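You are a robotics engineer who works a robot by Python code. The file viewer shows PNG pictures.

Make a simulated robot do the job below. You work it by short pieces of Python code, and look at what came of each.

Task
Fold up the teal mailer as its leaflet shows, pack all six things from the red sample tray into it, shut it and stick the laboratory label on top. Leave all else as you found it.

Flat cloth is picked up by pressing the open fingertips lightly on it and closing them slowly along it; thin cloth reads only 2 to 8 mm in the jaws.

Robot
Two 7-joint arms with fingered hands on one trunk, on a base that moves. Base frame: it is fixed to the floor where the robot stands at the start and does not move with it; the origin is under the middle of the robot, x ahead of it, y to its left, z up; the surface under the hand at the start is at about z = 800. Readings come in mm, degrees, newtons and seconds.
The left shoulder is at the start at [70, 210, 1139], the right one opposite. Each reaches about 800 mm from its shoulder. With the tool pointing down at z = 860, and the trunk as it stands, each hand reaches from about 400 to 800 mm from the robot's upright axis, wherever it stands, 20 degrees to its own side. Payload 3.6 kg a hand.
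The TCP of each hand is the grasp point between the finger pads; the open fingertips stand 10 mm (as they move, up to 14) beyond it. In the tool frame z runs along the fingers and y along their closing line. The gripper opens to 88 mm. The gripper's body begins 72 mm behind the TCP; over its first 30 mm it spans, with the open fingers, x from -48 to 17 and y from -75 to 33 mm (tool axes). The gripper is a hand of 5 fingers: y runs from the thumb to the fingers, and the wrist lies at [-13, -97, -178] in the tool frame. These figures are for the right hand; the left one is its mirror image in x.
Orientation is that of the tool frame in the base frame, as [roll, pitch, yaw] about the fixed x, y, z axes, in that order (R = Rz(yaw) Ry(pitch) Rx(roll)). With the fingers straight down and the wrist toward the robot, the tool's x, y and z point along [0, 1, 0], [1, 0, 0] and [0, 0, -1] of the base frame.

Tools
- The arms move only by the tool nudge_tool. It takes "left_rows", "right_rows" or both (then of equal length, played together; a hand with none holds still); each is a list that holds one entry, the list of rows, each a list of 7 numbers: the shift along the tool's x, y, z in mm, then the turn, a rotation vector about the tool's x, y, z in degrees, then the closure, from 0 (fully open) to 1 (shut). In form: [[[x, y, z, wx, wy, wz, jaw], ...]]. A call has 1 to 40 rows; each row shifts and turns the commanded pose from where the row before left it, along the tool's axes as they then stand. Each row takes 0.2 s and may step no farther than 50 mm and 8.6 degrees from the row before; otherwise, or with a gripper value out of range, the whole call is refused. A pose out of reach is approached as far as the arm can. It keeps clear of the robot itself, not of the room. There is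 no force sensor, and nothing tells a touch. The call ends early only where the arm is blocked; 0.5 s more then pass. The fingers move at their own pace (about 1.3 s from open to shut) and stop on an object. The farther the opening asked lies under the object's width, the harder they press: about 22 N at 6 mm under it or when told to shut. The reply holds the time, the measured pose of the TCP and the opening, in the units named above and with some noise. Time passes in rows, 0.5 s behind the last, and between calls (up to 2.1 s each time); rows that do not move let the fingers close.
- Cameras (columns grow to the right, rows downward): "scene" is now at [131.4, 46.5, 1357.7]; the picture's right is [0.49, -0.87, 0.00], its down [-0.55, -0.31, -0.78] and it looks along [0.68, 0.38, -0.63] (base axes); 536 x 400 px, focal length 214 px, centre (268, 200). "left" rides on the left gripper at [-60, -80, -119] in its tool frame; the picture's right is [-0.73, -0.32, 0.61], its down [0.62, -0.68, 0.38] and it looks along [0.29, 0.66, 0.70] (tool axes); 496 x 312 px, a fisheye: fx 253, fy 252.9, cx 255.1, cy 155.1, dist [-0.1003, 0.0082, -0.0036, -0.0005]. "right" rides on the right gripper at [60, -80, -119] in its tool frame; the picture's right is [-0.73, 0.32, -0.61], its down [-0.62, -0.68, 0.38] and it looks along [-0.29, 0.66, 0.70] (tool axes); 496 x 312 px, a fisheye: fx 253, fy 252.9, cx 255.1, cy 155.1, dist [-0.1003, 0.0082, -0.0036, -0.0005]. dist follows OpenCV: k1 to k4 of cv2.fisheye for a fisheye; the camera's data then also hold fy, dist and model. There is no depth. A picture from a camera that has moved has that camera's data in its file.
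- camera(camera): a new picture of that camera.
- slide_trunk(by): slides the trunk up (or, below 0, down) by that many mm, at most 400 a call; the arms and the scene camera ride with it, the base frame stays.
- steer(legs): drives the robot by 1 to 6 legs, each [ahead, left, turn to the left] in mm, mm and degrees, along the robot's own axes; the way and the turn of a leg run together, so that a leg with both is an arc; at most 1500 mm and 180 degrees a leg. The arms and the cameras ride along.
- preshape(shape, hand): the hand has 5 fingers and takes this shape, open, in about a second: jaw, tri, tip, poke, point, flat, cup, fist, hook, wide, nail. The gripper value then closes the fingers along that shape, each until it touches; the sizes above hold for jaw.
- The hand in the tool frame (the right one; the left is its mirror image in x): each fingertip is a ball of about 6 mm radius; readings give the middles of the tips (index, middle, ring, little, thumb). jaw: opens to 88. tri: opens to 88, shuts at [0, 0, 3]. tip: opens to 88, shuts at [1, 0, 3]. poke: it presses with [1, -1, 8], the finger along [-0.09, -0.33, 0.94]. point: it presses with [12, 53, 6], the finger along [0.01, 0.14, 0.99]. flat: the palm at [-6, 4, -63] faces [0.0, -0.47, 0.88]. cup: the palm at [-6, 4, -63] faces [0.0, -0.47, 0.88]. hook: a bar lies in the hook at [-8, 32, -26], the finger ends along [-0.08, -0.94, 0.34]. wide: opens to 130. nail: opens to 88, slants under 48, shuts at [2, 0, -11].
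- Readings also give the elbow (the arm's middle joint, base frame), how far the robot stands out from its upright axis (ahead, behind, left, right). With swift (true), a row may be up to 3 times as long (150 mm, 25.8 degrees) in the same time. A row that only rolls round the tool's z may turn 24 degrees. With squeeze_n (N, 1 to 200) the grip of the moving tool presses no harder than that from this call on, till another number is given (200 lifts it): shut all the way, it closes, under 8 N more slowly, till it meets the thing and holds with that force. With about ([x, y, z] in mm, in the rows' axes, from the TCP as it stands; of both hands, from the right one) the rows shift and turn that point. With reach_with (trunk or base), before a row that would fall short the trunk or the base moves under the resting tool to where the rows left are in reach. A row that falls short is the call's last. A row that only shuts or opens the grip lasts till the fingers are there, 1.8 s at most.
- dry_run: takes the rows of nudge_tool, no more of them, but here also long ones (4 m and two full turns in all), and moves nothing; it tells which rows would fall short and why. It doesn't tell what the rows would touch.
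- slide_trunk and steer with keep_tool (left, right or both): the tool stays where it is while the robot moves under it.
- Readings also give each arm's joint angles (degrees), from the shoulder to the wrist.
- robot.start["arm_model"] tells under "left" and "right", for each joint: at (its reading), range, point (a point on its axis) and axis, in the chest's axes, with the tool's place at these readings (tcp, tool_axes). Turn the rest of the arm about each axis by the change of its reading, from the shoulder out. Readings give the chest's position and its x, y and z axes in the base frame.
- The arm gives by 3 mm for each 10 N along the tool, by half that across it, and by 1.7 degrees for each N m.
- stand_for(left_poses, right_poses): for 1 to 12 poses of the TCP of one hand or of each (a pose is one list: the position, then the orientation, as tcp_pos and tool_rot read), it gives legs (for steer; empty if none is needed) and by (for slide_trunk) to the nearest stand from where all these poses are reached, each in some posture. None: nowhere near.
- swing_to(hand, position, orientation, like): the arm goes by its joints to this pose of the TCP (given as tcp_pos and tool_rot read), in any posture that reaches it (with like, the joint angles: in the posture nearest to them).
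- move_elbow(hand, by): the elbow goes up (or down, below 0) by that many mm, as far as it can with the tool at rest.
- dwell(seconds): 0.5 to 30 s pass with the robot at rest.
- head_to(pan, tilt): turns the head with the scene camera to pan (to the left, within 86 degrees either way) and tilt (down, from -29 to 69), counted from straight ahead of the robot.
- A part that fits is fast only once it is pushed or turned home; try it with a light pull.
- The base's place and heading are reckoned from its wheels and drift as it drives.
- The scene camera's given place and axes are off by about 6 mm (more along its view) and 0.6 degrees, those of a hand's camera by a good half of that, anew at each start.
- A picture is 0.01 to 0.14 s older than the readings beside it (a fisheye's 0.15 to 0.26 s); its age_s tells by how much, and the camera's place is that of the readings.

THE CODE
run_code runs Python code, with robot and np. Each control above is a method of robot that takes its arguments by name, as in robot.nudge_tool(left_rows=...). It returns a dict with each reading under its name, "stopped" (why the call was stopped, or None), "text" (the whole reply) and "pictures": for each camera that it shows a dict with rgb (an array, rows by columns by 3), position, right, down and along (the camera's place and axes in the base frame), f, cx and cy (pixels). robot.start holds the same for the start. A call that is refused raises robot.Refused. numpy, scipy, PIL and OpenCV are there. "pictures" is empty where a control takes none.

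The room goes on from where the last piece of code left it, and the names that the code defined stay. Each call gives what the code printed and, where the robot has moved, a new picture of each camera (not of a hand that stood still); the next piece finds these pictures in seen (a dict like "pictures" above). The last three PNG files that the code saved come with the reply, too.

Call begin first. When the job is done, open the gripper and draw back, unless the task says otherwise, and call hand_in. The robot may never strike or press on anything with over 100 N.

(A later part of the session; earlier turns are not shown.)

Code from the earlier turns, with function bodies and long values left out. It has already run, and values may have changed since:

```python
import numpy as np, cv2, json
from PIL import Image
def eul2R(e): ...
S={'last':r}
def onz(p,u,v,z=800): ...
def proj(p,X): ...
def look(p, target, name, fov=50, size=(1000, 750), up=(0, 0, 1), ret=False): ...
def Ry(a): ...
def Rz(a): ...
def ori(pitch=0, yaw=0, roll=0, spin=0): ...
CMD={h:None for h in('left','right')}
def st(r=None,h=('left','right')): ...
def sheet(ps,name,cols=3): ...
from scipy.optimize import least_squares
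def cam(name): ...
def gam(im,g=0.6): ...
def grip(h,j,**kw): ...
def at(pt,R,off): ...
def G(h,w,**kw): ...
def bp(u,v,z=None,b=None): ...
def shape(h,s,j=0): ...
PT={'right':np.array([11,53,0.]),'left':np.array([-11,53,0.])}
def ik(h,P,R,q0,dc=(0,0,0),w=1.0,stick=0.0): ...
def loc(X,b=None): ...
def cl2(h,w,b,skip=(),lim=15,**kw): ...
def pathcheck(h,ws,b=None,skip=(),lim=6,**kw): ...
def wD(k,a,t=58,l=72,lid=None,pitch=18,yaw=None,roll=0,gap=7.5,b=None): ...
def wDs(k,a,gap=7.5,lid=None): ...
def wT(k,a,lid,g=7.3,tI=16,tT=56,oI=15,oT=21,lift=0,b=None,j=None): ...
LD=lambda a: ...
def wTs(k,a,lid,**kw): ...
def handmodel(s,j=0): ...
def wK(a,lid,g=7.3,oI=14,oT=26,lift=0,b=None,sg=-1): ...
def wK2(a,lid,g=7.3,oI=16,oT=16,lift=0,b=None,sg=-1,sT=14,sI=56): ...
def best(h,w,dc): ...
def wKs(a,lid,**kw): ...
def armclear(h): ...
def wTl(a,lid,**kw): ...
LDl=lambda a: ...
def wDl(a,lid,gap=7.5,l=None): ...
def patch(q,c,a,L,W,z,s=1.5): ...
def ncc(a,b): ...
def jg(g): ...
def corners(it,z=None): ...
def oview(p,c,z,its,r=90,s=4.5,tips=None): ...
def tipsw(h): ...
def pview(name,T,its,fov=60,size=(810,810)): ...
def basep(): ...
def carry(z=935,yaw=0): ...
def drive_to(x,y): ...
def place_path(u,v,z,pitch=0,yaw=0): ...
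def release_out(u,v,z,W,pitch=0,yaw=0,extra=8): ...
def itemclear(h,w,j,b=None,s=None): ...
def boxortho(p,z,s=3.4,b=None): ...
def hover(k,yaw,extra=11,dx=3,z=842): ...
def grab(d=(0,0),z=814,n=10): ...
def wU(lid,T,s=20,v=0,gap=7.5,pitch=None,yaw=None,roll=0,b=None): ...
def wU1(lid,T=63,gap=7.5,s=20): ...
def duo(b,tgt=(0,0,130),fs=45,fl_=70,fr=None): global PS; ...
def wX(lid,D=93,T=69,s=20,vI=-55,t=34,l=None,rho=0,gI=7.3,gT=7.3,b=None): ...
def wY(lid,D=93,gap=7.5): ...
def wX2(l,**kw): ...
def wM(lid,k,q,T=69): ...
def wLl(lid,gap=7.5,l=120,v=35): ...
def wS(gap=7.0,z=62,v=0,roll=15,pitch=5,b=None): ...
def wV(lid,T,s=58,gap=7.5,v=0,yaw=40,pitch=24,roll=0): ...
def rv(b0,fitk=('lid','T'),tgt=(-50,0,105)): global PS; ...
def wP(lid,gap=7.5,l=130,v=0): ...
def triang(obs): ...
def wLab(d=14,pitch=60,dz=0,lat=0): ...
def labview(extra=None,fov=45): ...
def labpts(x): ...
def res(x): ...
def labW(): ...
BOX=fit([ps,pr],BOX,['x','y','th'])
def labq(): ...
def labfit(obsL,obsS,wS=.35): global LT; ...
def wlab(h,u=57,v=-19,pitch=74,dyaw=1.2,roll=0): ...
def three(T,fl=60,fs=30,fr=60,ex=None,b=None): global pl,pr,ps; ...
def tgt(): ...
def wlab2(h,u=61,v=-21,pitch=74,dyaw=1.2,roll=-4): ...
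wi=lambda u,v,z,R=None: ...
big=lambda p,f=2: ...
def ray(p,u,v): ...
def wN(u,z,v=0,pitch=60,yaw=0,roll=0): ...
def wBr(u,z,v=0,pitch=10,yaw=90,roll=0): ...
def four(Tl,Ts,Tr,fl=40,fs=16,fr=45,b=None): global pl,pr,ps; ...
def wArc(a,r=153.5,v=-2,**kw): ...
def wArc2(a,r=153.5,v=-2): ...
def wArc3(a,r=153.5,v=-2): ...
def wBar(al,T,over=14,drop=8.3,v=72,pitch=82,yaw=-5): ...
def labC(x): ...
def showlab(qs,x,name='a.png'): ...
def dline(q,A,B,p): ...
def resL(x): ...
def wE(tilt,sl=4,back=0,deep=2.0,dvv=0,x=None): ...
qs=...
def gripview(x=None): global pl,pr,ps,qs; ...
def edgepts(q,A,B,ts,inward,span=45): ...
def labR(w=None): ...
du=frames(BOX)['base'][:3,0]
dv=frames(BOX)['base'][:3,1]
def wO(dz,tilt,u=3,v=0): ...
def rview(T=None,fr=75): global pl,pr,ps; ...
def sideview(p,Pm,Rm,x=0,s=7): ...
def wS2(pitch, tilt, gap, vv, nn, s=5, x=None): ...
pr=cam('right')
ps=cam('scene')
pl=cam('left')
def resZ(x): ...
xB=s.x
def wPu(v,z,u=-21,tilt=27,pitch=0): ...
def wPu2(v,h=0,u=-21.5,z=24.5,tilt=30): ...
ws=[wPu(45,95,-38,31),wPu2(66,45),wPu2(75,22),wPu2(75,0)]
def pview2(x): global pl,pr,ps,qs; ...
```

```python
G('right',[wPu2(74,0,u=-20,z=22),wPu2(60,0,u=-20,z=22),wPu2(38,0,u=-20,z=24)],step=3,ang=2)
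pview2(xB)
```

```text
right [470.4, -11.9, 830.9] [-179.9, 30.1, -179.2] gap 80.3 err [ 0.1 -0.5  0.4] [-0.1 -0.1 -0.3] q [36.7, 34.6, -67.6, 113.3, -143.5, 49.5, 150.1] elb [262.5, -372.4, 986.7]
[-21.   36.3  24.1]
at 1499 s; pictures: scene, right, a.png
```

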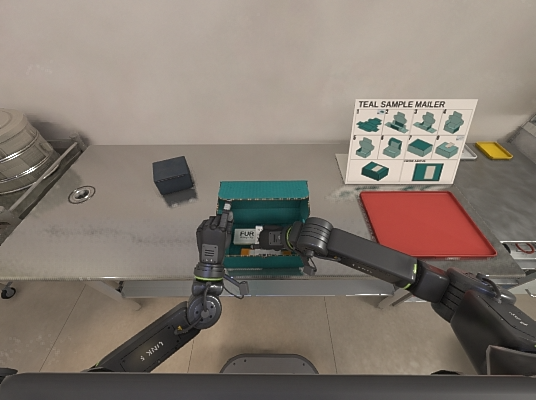

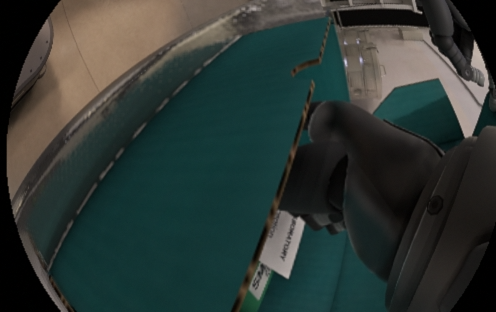

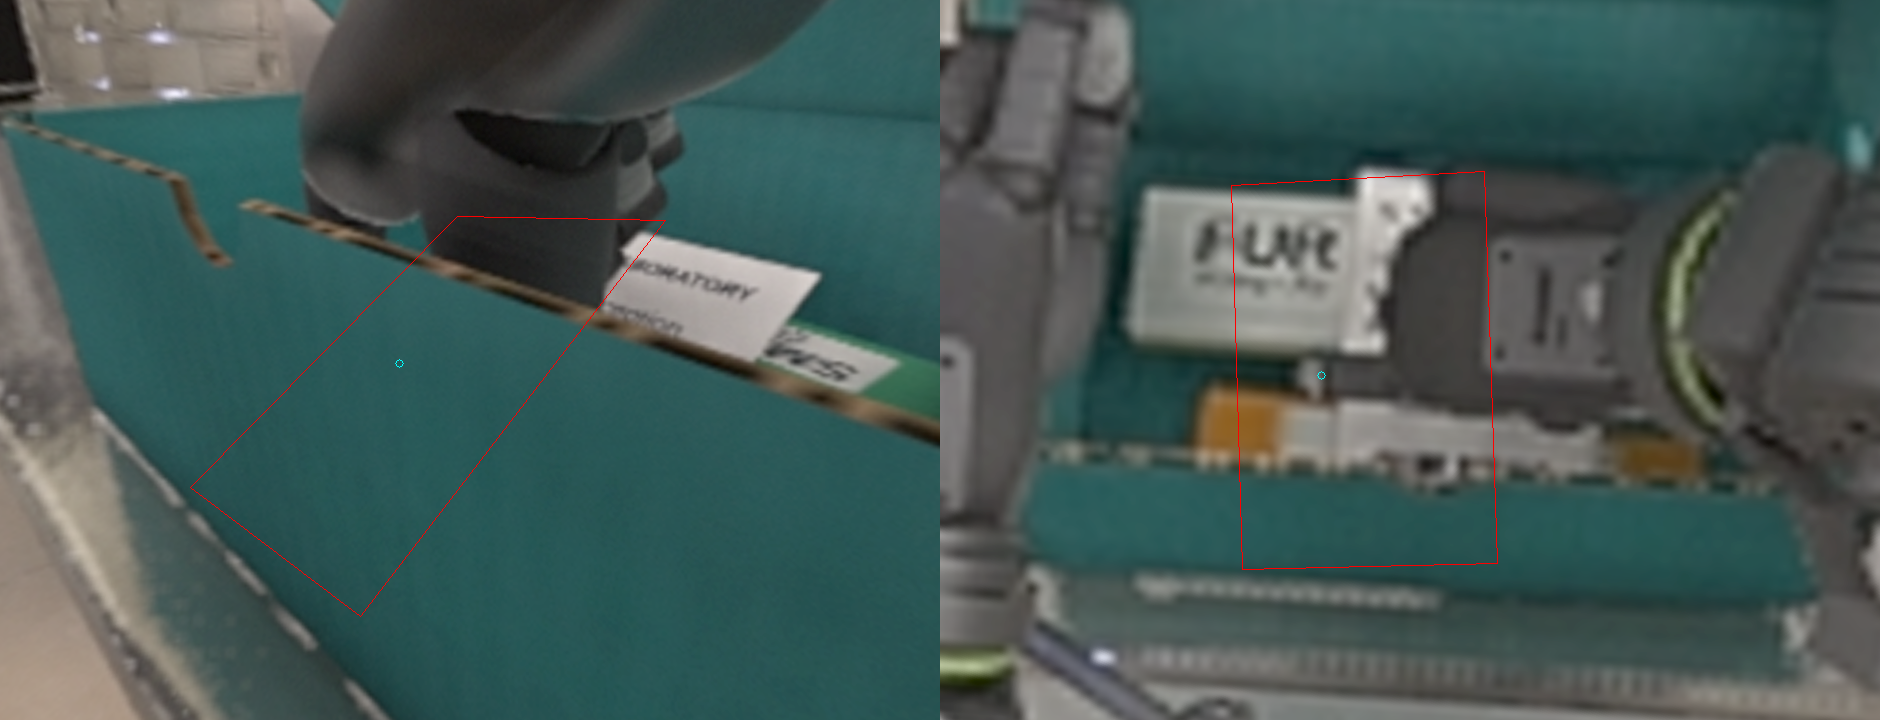

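```python
G('right',[wPu2(5,0,u=-20,z=27)],step=3,ang=2)
ws=[wPu2(10,0,u=-20,z=27),wPu2(10,40,u=-20,z=27),wPu(10,115,-32,32)]
pathcheck('right',ws,lim=8)
G('right',ws,step=7,ang=2)
shape('right','tri')
pr=cam('right'); ps=cam('scene'); T0=bp(-20,-30,835); qa=look(pr,T0,None,fov=60,size=(940,760)); qb=look(ps,T0,None,fov=22,size=(940,760))
xC=np.array([-24,-39.5,31,-2,28,0.]); showlab([qa,qb],xC)
```

```text
right [469.2, -44.4, 832.0] [-179.9, 30.1, -179.2] gap 80.3 err [-1.7  0.  -1.5] [-0.1 -0.1 -0.3] q [37.2, 40.7, -67.6, 115.6, -139.8, 46.5, 148.3] elb [255.0, -399.5, 1003.7]
right path 8 steps; worst []
right [458.6, -38.9, 923.3] [-179.9, 31.6, -178.7] gap 80.3 err [-0.   0.8  1.5] [-0.1  0.4  0.2] q [43.2, 41.6, -62.4, 127.9, -135.8, 59.4, 153.9] elb [270.2, -403.8, 1026.4]
right tri [[7.4, 47.9, 3.2], [-8.2, 49.6, 3.2], [-21.9, -5.9, -46.8], [-31.3, -7.1, -52.4], [-0.2, -50.7, 1.2]] None
at 1508 s; pictures: scene, right, a.png
```

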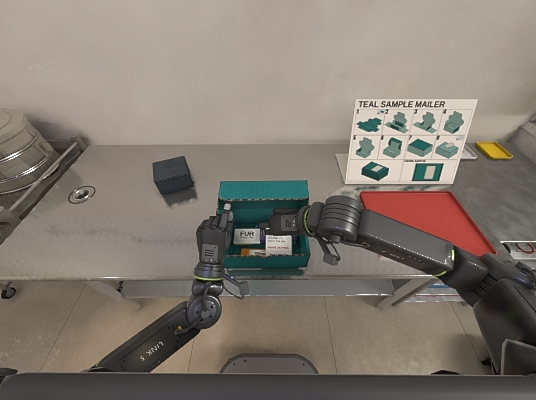

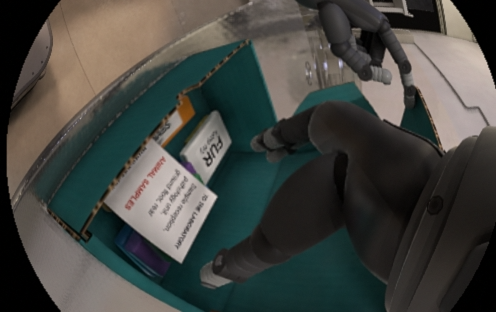

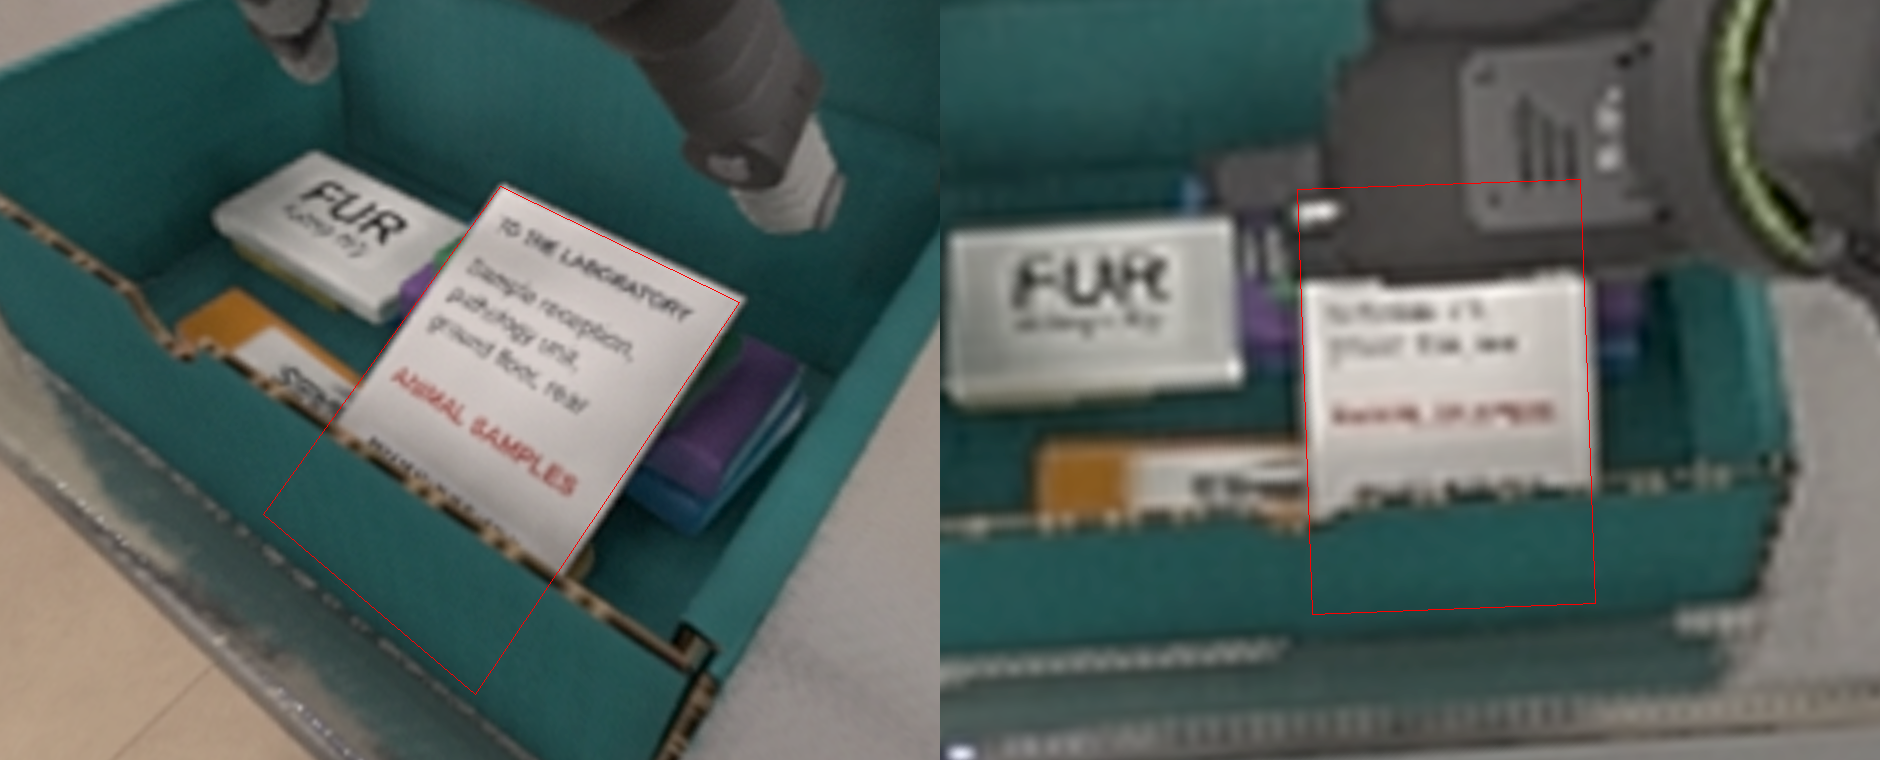

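```python
x0=xC.copy()
def resZ(x):
    C=labC(x)[0]
    e=list(proj(qa,C[3])-(500,182))+list(proj(qa,C[2])-(747,298))+[dline(qa,C[0],C[3],(333,427)),dline(qa,C[1],C[2],(563,567))]
    return np.r_[e,(x-x0)*np.array([1,.1,1,.3,2,2])]
s=least_squares(resZ,x0); xL=s.x; print(xL.round(1),s.fun.round(1)); print([loc(c).round(1) for c in labC(xL)[0]])
g=ps['rgb'].astype(float).mean(2)
print([onz(ps,u,277,801).round() for u in (150,330,400)])
wg=wE(28,3,deep=7.5); LR=(labC(xL)[0]-wg[0])@wg[1]; print(LR.round(1))
P0=wg[0].copy()
def wO(dz,tilt,u=3,v=0,pitch=0): return (P0+du*u+dv*v+[0,0,dz],Rz(BOX['th']+xL[3])@Ry(-tilt)@ori(pitch,90))
out=[wO(10,28,3),wO(30,30,3),wO(65,32,1),wO(102,33,0),wO(104,34,-52),wO(104,34,-54,-125),wO(95,15,-30,-175),wO(60,0,-30,-180)]
sv=CMD['right']; CMD['right']=wg; pathcheck('right',out,lim=12,j=.13); CMD['right']=sv
for w in out: print([loc(p).round().tolist() for p in labR(w)],w[0].round())
inw=[wE(30,4,back=60),wE(29,3,back=25),wg]
pathcheck('right',inw,lim=12,j=0)
G('right',inw+out,step=20,ang=4,dry=True)
Image.fromarray(cv2.resize(ps['rgb'][230:310,250:420],None,fx=8,fy=8,interpolation=cv2.INTER_CUBIC)).save('a.png')
```

```text
[-23.7 -40.7  32.1  -1.7  28.8  -0.3] [ 2.7  0.4 -3.  -0.5  2.1 -2.5  0.3 -0.1  1.1  0.1  1.7 -0.7]
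[array([-72.4,  -1.2,   4.4]), array([-74.8, -77.2,   4.8]), array([ 25. , -80.1,  59.8]), array([27.4, -4.2, 59.4])]
[array([374., 326., 801.]), array([ 376., -182.,  801.]), array([ 377., -379.,  801.])]
[[ 60.   38.   -4.1]
 [ 60.  -38.   -4.1]
 [-54.  -38.   -5.8]
 [-54.   38.   -5.8]]
right path 29 steps; worst [((7.8, 'T', 'wrist'), 8), ((11.0, 'T', 'wrist'), 7)]
[[-69.0, -1.0, 15.0], [-72.0, -77.0, 15.0], [28.0, -80.0, 70.0], [30.0, -4.0, 70.0]] [466. -37. 840.]
[[-69.0, -1.0, 33.0], [-71.0, -77.0, 33.0], [27.0, -80.0, 91.0], [29.0, -4.0, 91.0]] [466. -37. 860.]
[[-70.0, -1.0, 66.0], [-72.0, -77.0, 66.0], [24.0, -80.0, 128.0], [26.0, -4.0, 128.0]] [464. -37. 895.]
[[-70.0, -1.0, 102.0], [-72.0, -77.0, 102.0], [22.0, -80.0, 165.0], [25.0, -4.0, 165.0]] [463. -37. 932.]
[[-122.0, -1.0, 103.0], [-124.0, -77.0, 103.0], [-30.0, -80.0, 168.0], [-28.0, -4.0, 168.0]] [411. -38. 934.]
[[-124.0, -126.0, 103.0], [-126.0, -202.0, 103.0], [-32.0, -205.0, 168.0], [-30.0, -129.0, 168.0]] [ 411. -163.  934.]
[[-107.0, -176.0, 113.0], [-109.0, -252.0, 113.0], [1.0, -255.0, 144.0], [3.0, -179.0, 144.0]] [ 436. -213.  925.]
[[-108.0, -181.0, 93.0], [-110.0, -257.0, 93.0], [4.0, -260.0, 95.0], [6.0, -184.0, 95.0]] [ 436. -218.  890.]
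right path 9 steps; worst [((8.7, 'F', 'palm'), 8), ((8.9, 'F', 'palm'), 7), ((11.3, 'F', 'thb'), 5), ((11.9, 'F', 'thb'), 6)]
32 rows: ['every row is in reach']
at 1508 s; pictures: scene, a.png
```

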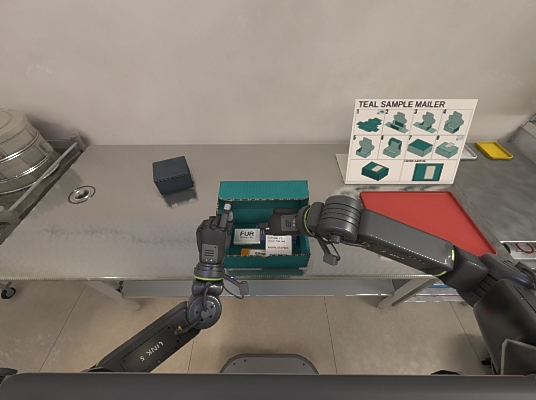

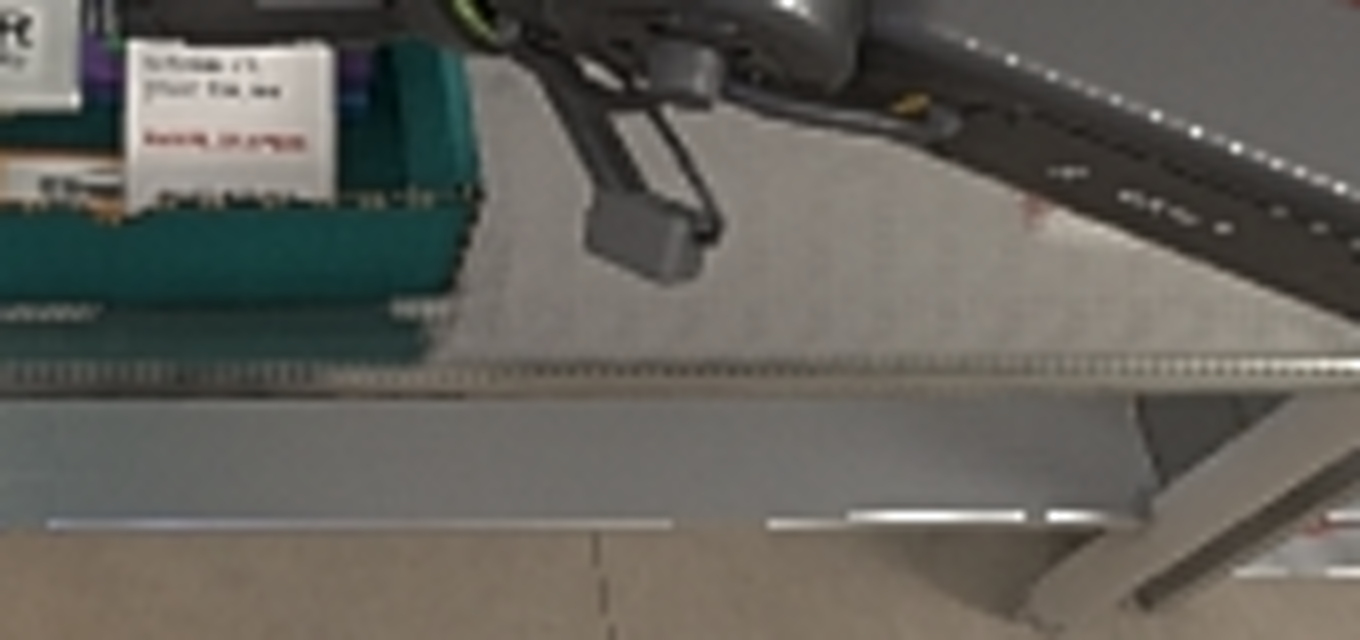

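```python
G('right',inw[:2],step=7,ang=2)
gripview()
C,Rl,c=labC(xL); print(((tipsw('right')[[0,1,4]]-c)@Rl).round(1).tolist())
```

```text
right [447.6, -37.6, 857.8] [-179.8, 29.0, 179.5] gap 81.8 err [-0.2 -0.5  0.9] [ 0.1 -0.   0.2] q [33.6, 39.8, -62.7, 122.6, -142.3, 54.6, 151.9] elb [244.0, -397.7, 991.8]
tips in label frame [[-4.3, 47.4, 23.4], [11.3, 49.1, 23.4], [3.5, -51.2, 25.0]]
[[-4.3, 47.4, 23.4], [11.3, 49.1, 23.4], [3.5, -51.2, 25.0]]
at 1511 s; pictures: scene, right, a.png
```

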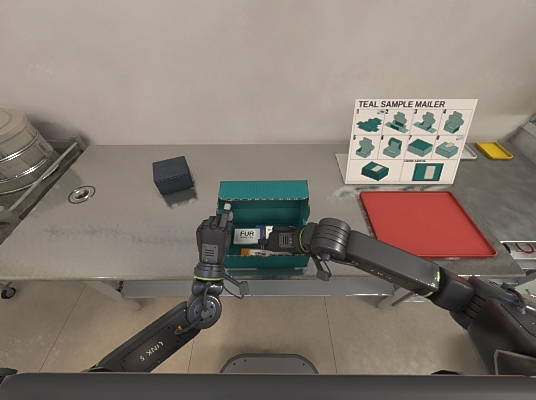

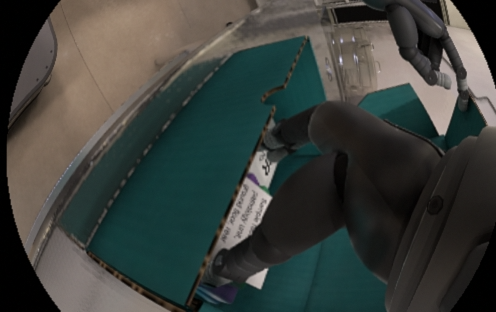

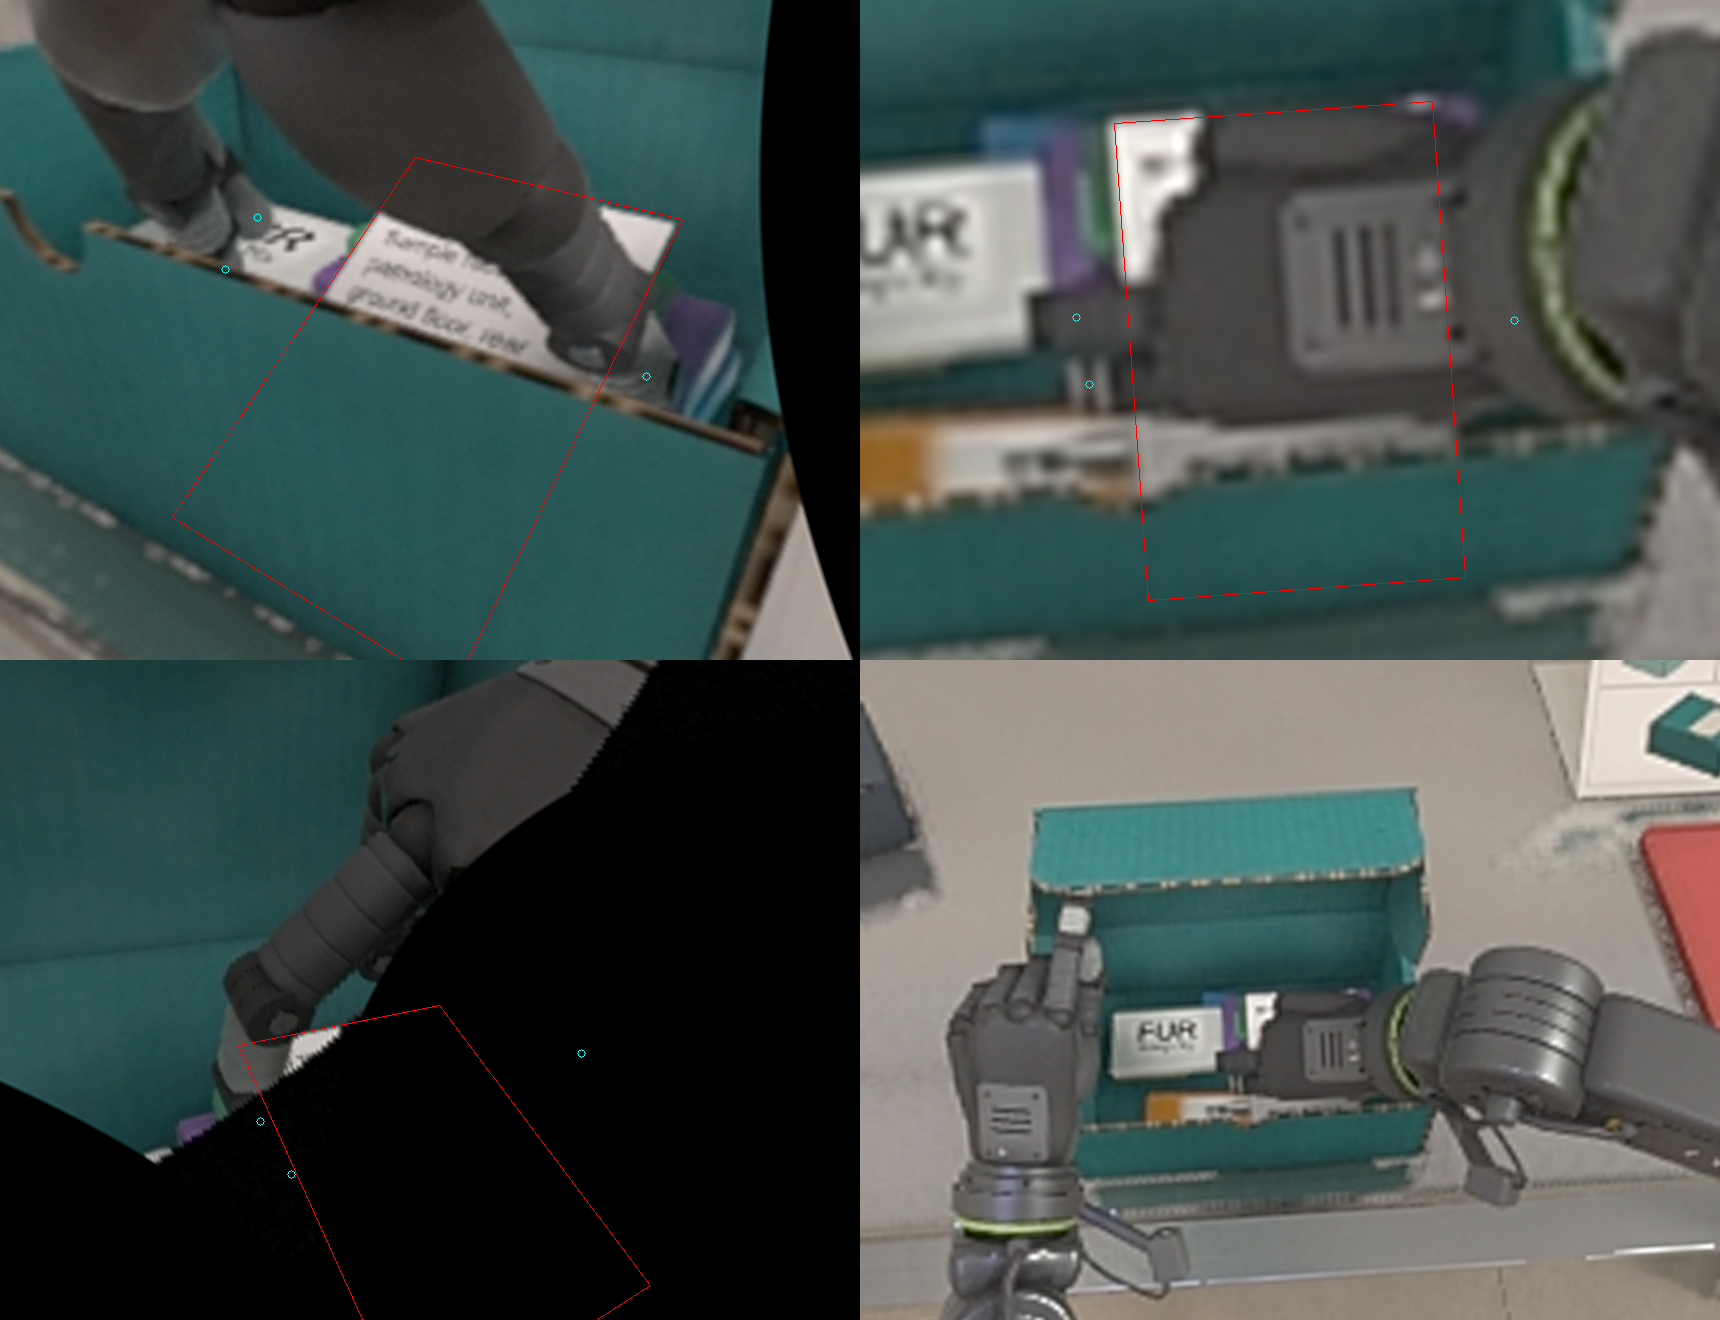

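```python
wg=wE(28,1,deep=9,dvv=0.5)
G('right',[wE(28.5,1.5,back=10,dvv=0.5)+(jg(84),),wg],step=3,ang=1)
C,Rl,c=labC(xL); print(((tipsw('right')[[0,1,4]]-c)@Rl).round(1).tolist())
gripview()
```

```text
right [460.0, -36.9, 827.9] [-179.4, 27.9, 179.7] gap 78.5 err [-1.5  0.   0. ] [-0.2  0.1  0.2] q [32.9, 37.9, -63.5, 116.0, -141.1, 51.1, 148.3] elb [246.8, -386.1, 988.2]
[[-7.0, 47.6, -7.4], [7.2, 48.5, -8.7], [0.4, -48.3, -7.3]]
tips in label frame [[-7.0, 47.6, -7.4], [7.2, 48.5, -8.7], [0.4, -48.3, -7.3]]
at 1514 s; pictures: scene, right, a.png
```

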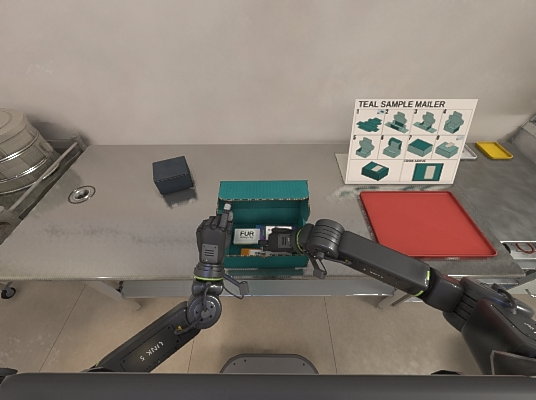

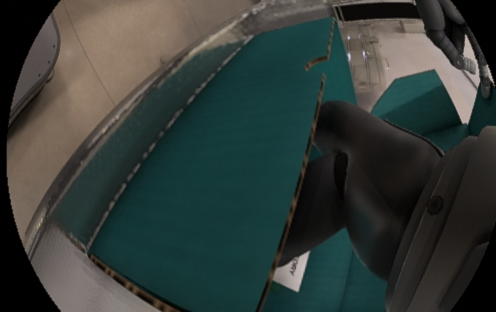

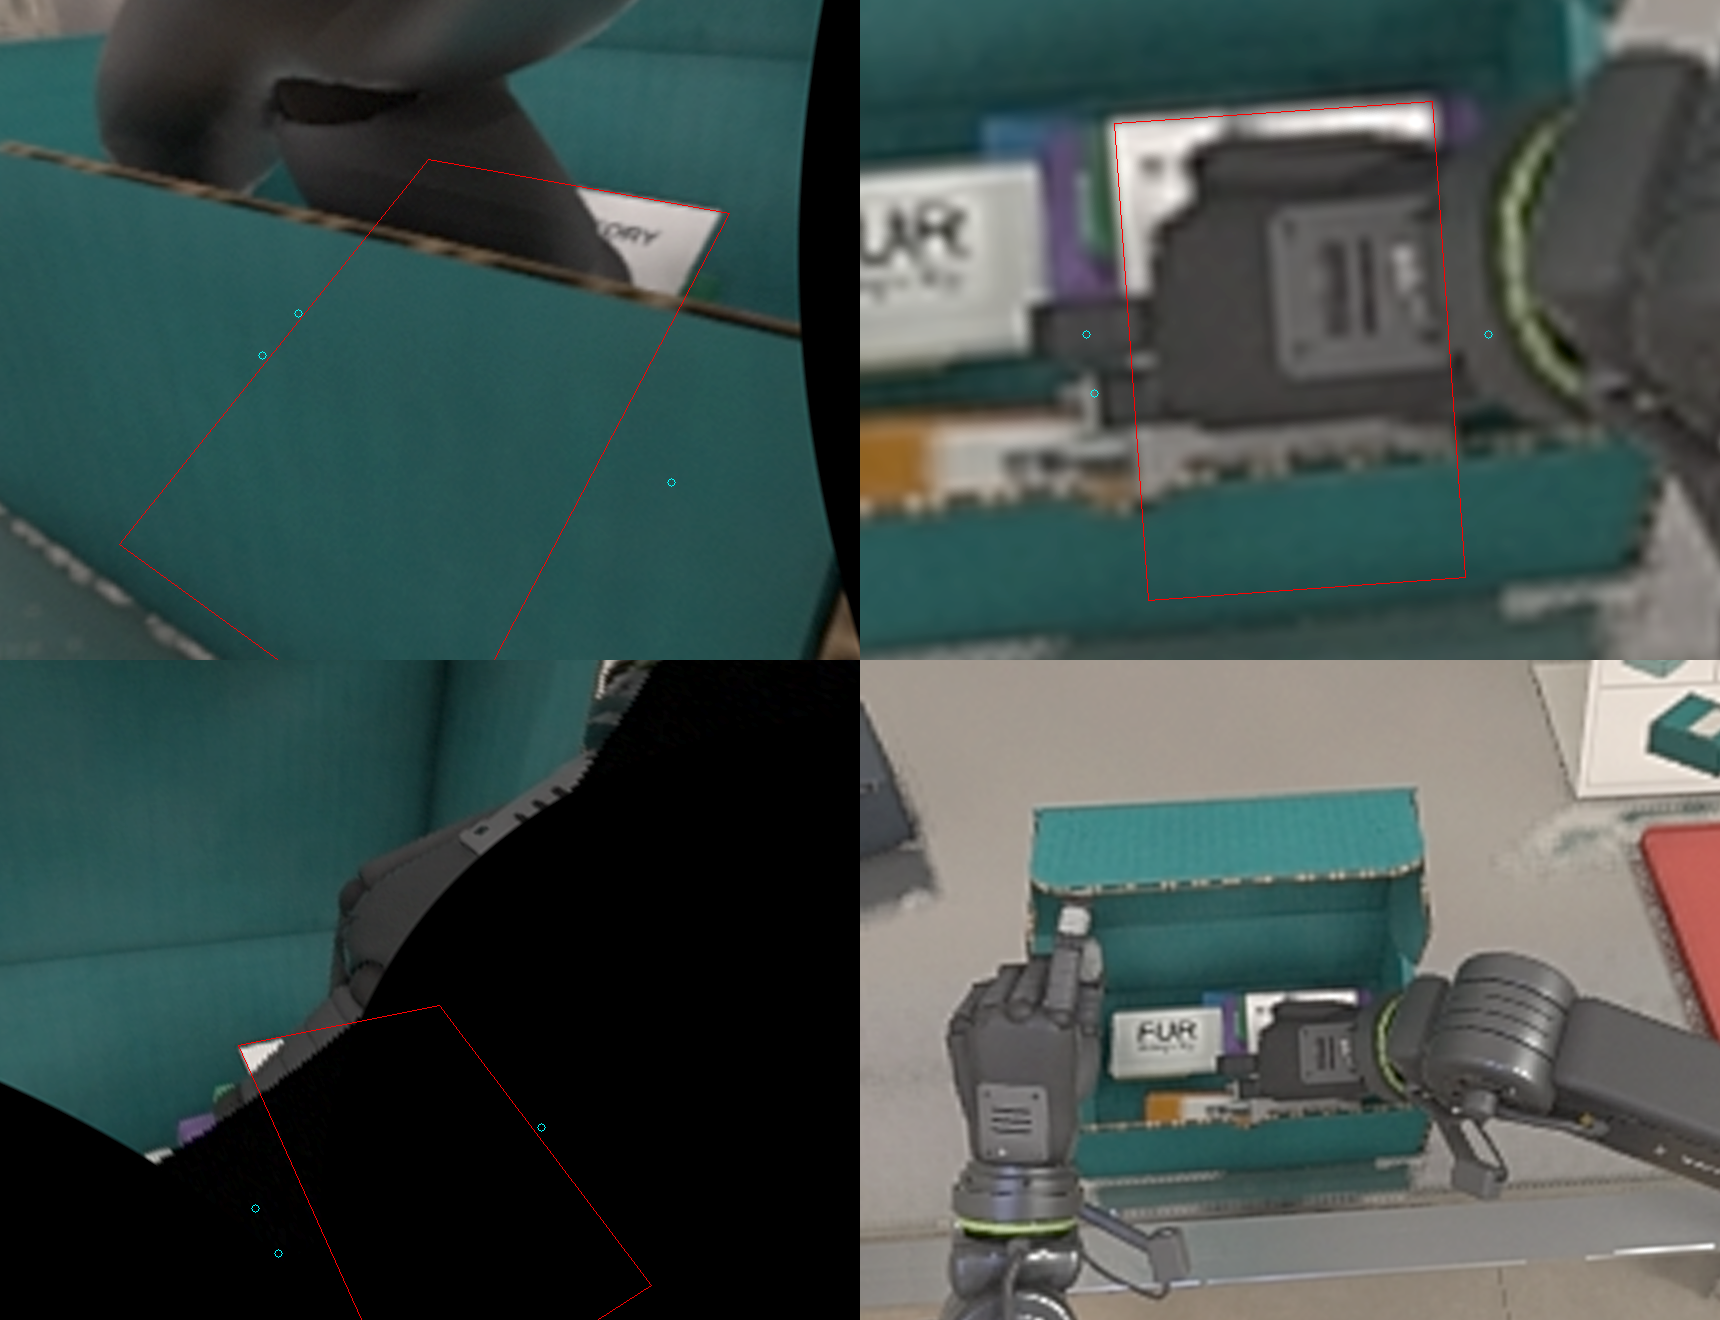

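```python
import inspect
r=grip('right',1,squeeze_n=1.5); print(r['right_finger_gap'],r['right_fingertips'])
Pm=np.array(r['right_tcp_pos']); Rm=eul2R(r['right_tool_rot'])
LR=(labC(xL)[0]-Pm)@Rm; P0=CMD['right'][0].copy()
if 68<r['right_finger_gap']<80:
    G('right',[wO(10,28,4.5),wO(30,30,4)],step=10)
    print(S['last']['right_finger_gap'])
rview()
```

```text
68.3 [[6.3, 43.9, 2.7], [-8.0, 36.9, 4.4], [-21.9, -5.9, -46.8], [-31.3, -7.1, -52.4], [0.0, -42.2, 1.7]]
right [463.7, -37.1, 858.9] [180.0, 29.8, 179.5] gap 66.2 err [-1.8 -0.2  1. ] [0.  0.2 0.2] q [35.1, 38.8, -62.6, 119.7, -140.9, 53.4, 150.0] elb [252.9, -389.4, 993.0]
66.2
gap 66.2 [[7.5, 43.7, 3.3], [-7.5, 36.7, 3.6], [-21.6, -6.0, -48.9], [-29.3, -6.9, -53.9], [-0.1, -40.6, 2.8]]
at 1517 s; pictures: scene, right, a.png
```

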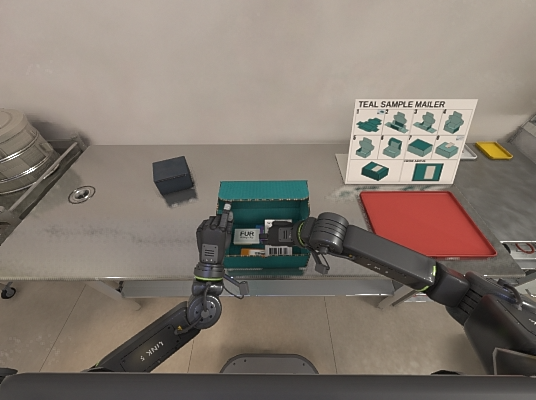

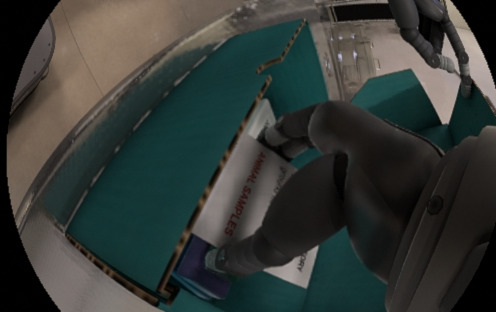

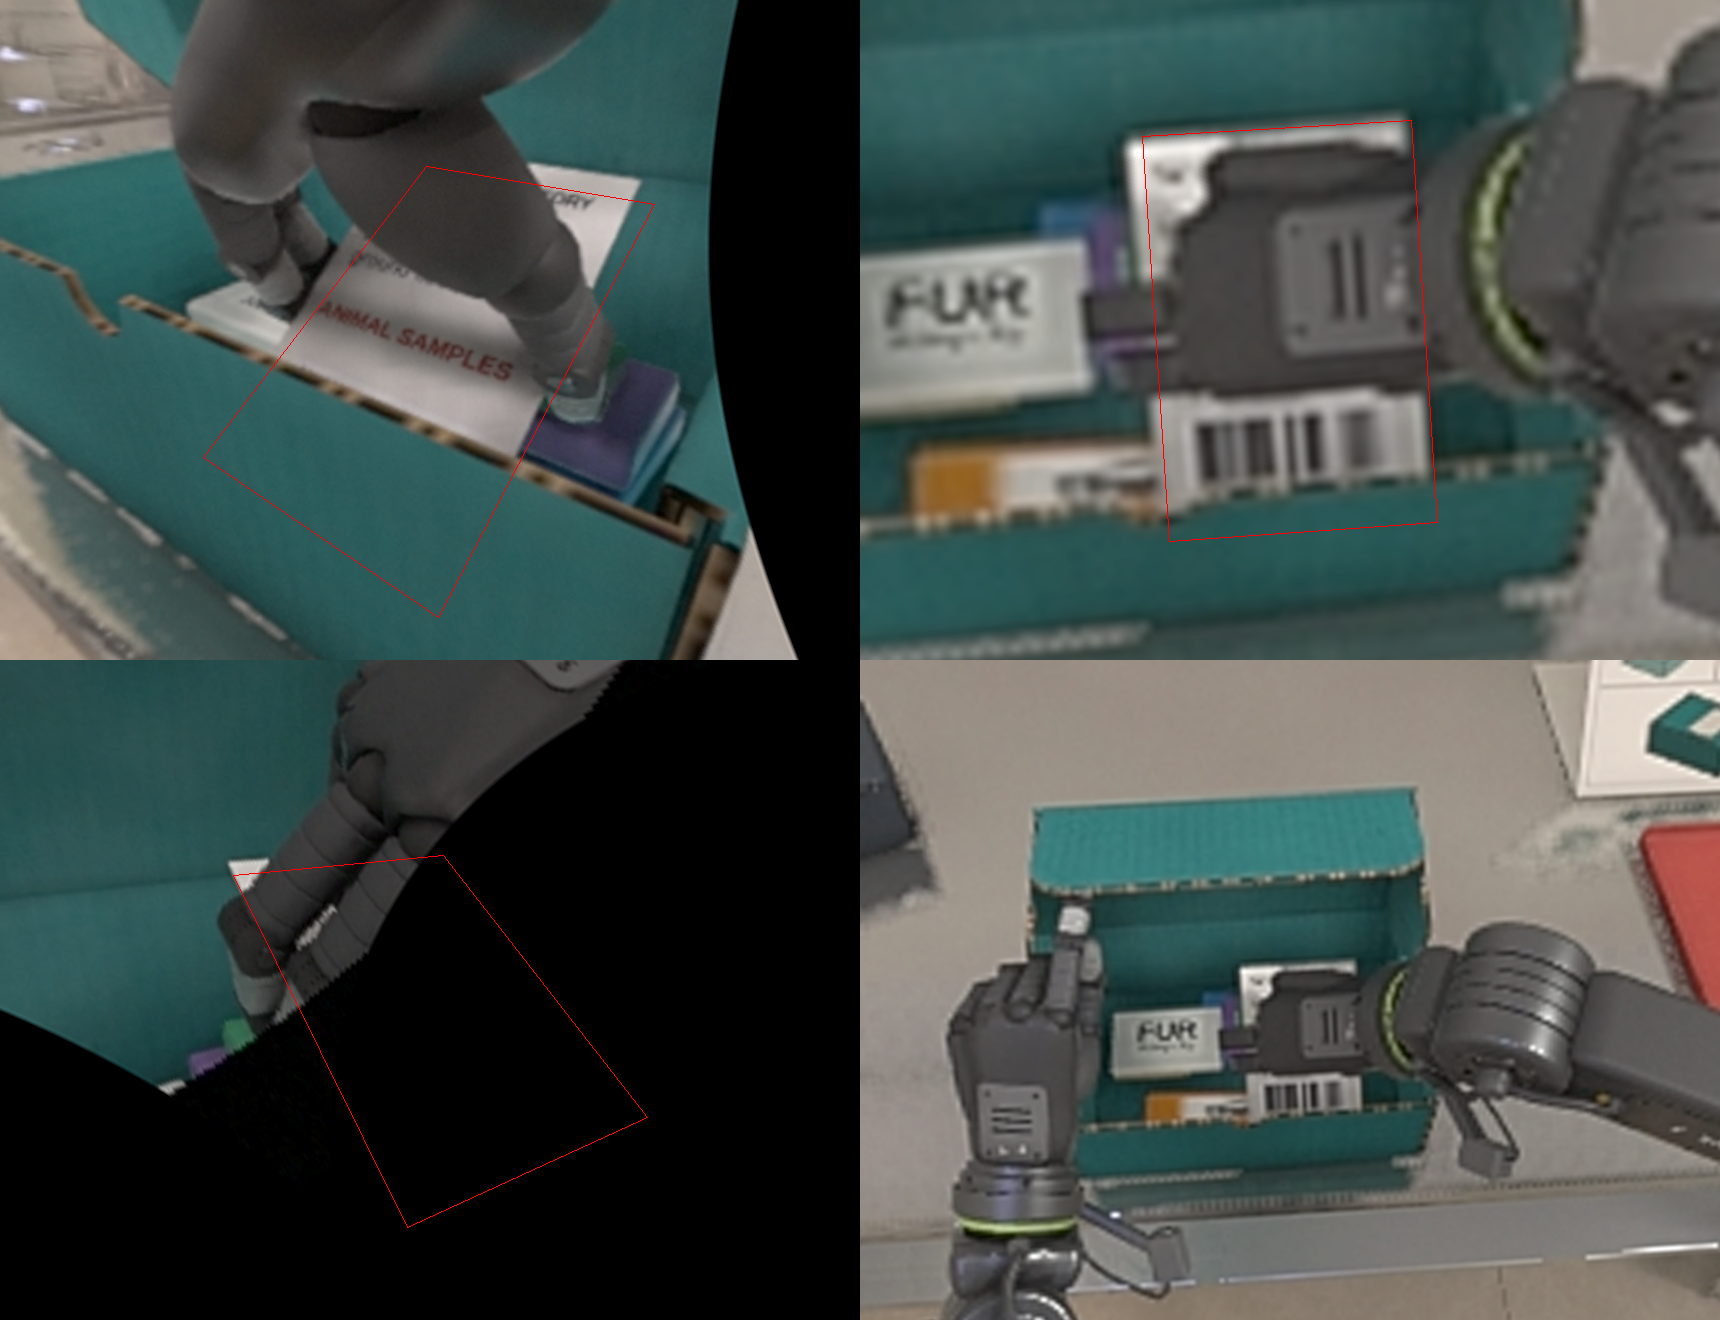

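```python
def gapok():
    r=S['last']; t=np.array(r['right_fingertips']); d=t[0,1]-t[4,1]; print('gap',r['right_finger_gap'],'idx-thumb %.1f'%d,'mid',t[1,1]); return d>74
ok=True
for ws in ([wO(65,32,2)],[wO(102,33,0),wO(104,34,-52)]):
    G('right',ws,step=18,quiet=True,check=False)
    if not gapok(): ok=False; break
rview()
```

```text
gap 66.2 idx-thumb 84.3 mid 36.7
gap 66.2 idx-thumb 84.3 mid 36.7
gap 66.2 [[7.5, 43.7, 3.3], [-7.5, 36.7, 3.6], [-21.6, -6.0, -48.9], [-29.3, -6.9, -53.9], [-0.1, -40.6, 2.8]]
at 1519 s; pictures: scene, right, left, a.png
```

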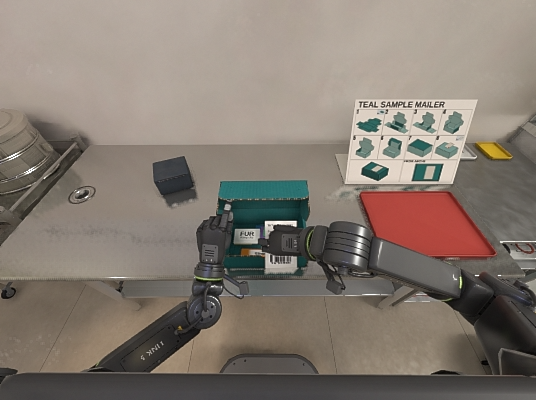

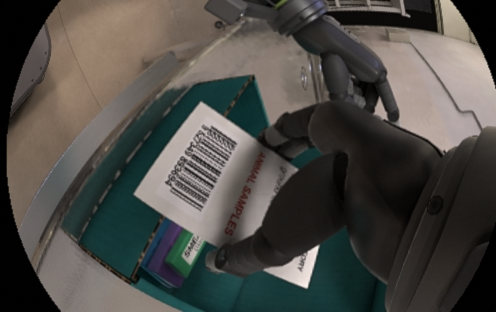

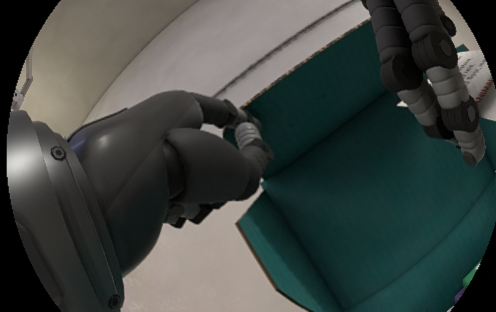

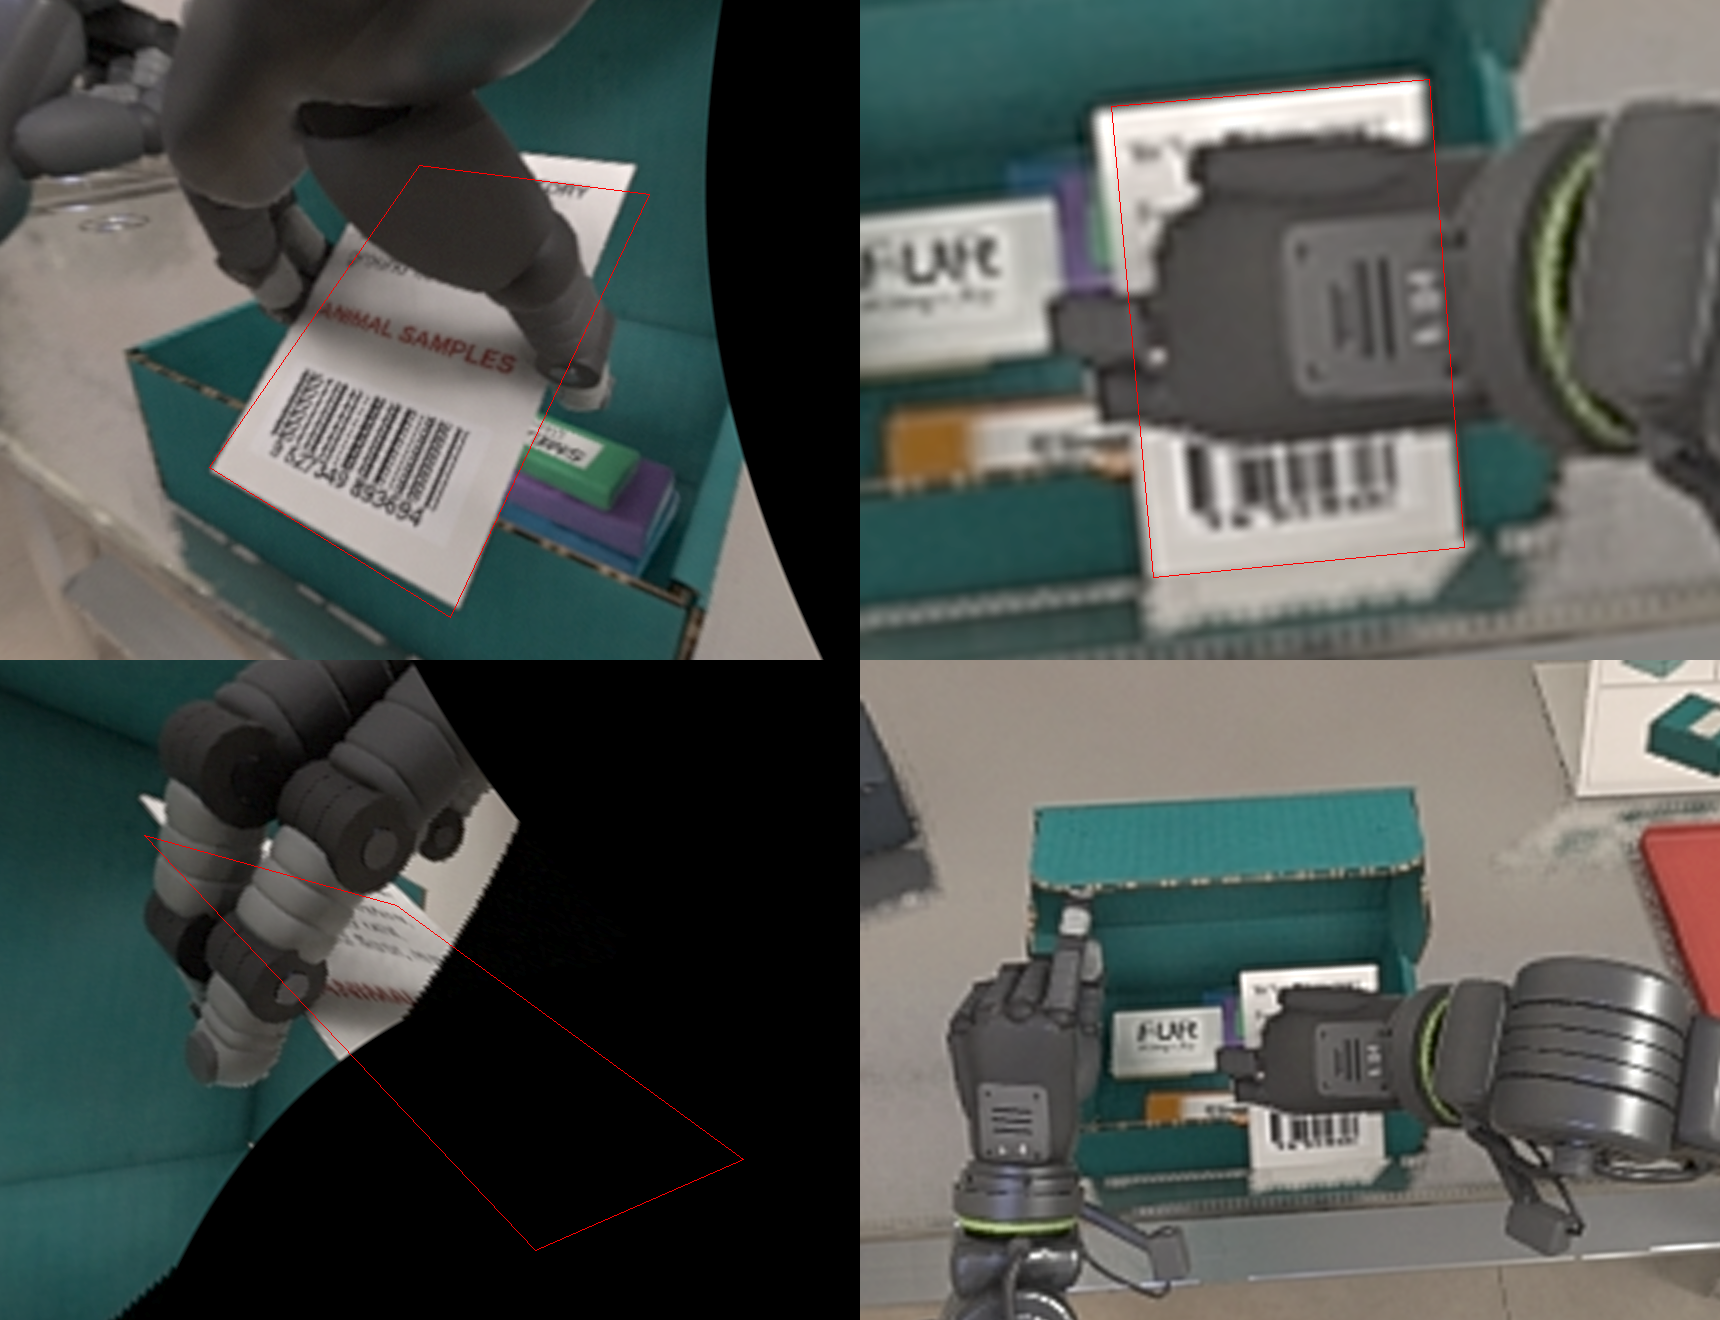

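```python
for ws in ([wO(104,34,-54,-125)],[wO(95,15,-30,-175),wO(60,0,-30,-180)]):
    G('right',ws,step=18,ang=4,quiet=True,check=False)
    if not gapok(): break
st(S['last'],['right'])
rview(); print(labR())
```

```text
gap 66.2 idx-thumb 84.3 mid 36.7
gap 66.2 idx-thumb 84.3 mid 36.7
right [433.9, -217.9, 888.1] [179.8, -0.1, 179.2] gap 66.2 err [-0.8 -0.5  0.2] [ 0.2  0.1 -0.1] q [38.1, 63.2, -51.0, 111.5, -83.0, 65.6, 124.6] elb [203.6, -484.3, 1084.6]
gap 66.2 [[7.5, 43.7, 3.3], [-7.5, 36.7, 3.6], [-21.6, -6.0, -48.9], [-29.3, -6.9, -53.9], [-0.1, -40.6, 2.8]]
[[ 377.9 -179.3  892.7]
 [ 376.4 -255.3  892.3]
 [ 490.4 -257.6  894. ]
 [ 491.9 -181.6  894.4]]
at 1524 s; pictures: scene, right, a.png
```

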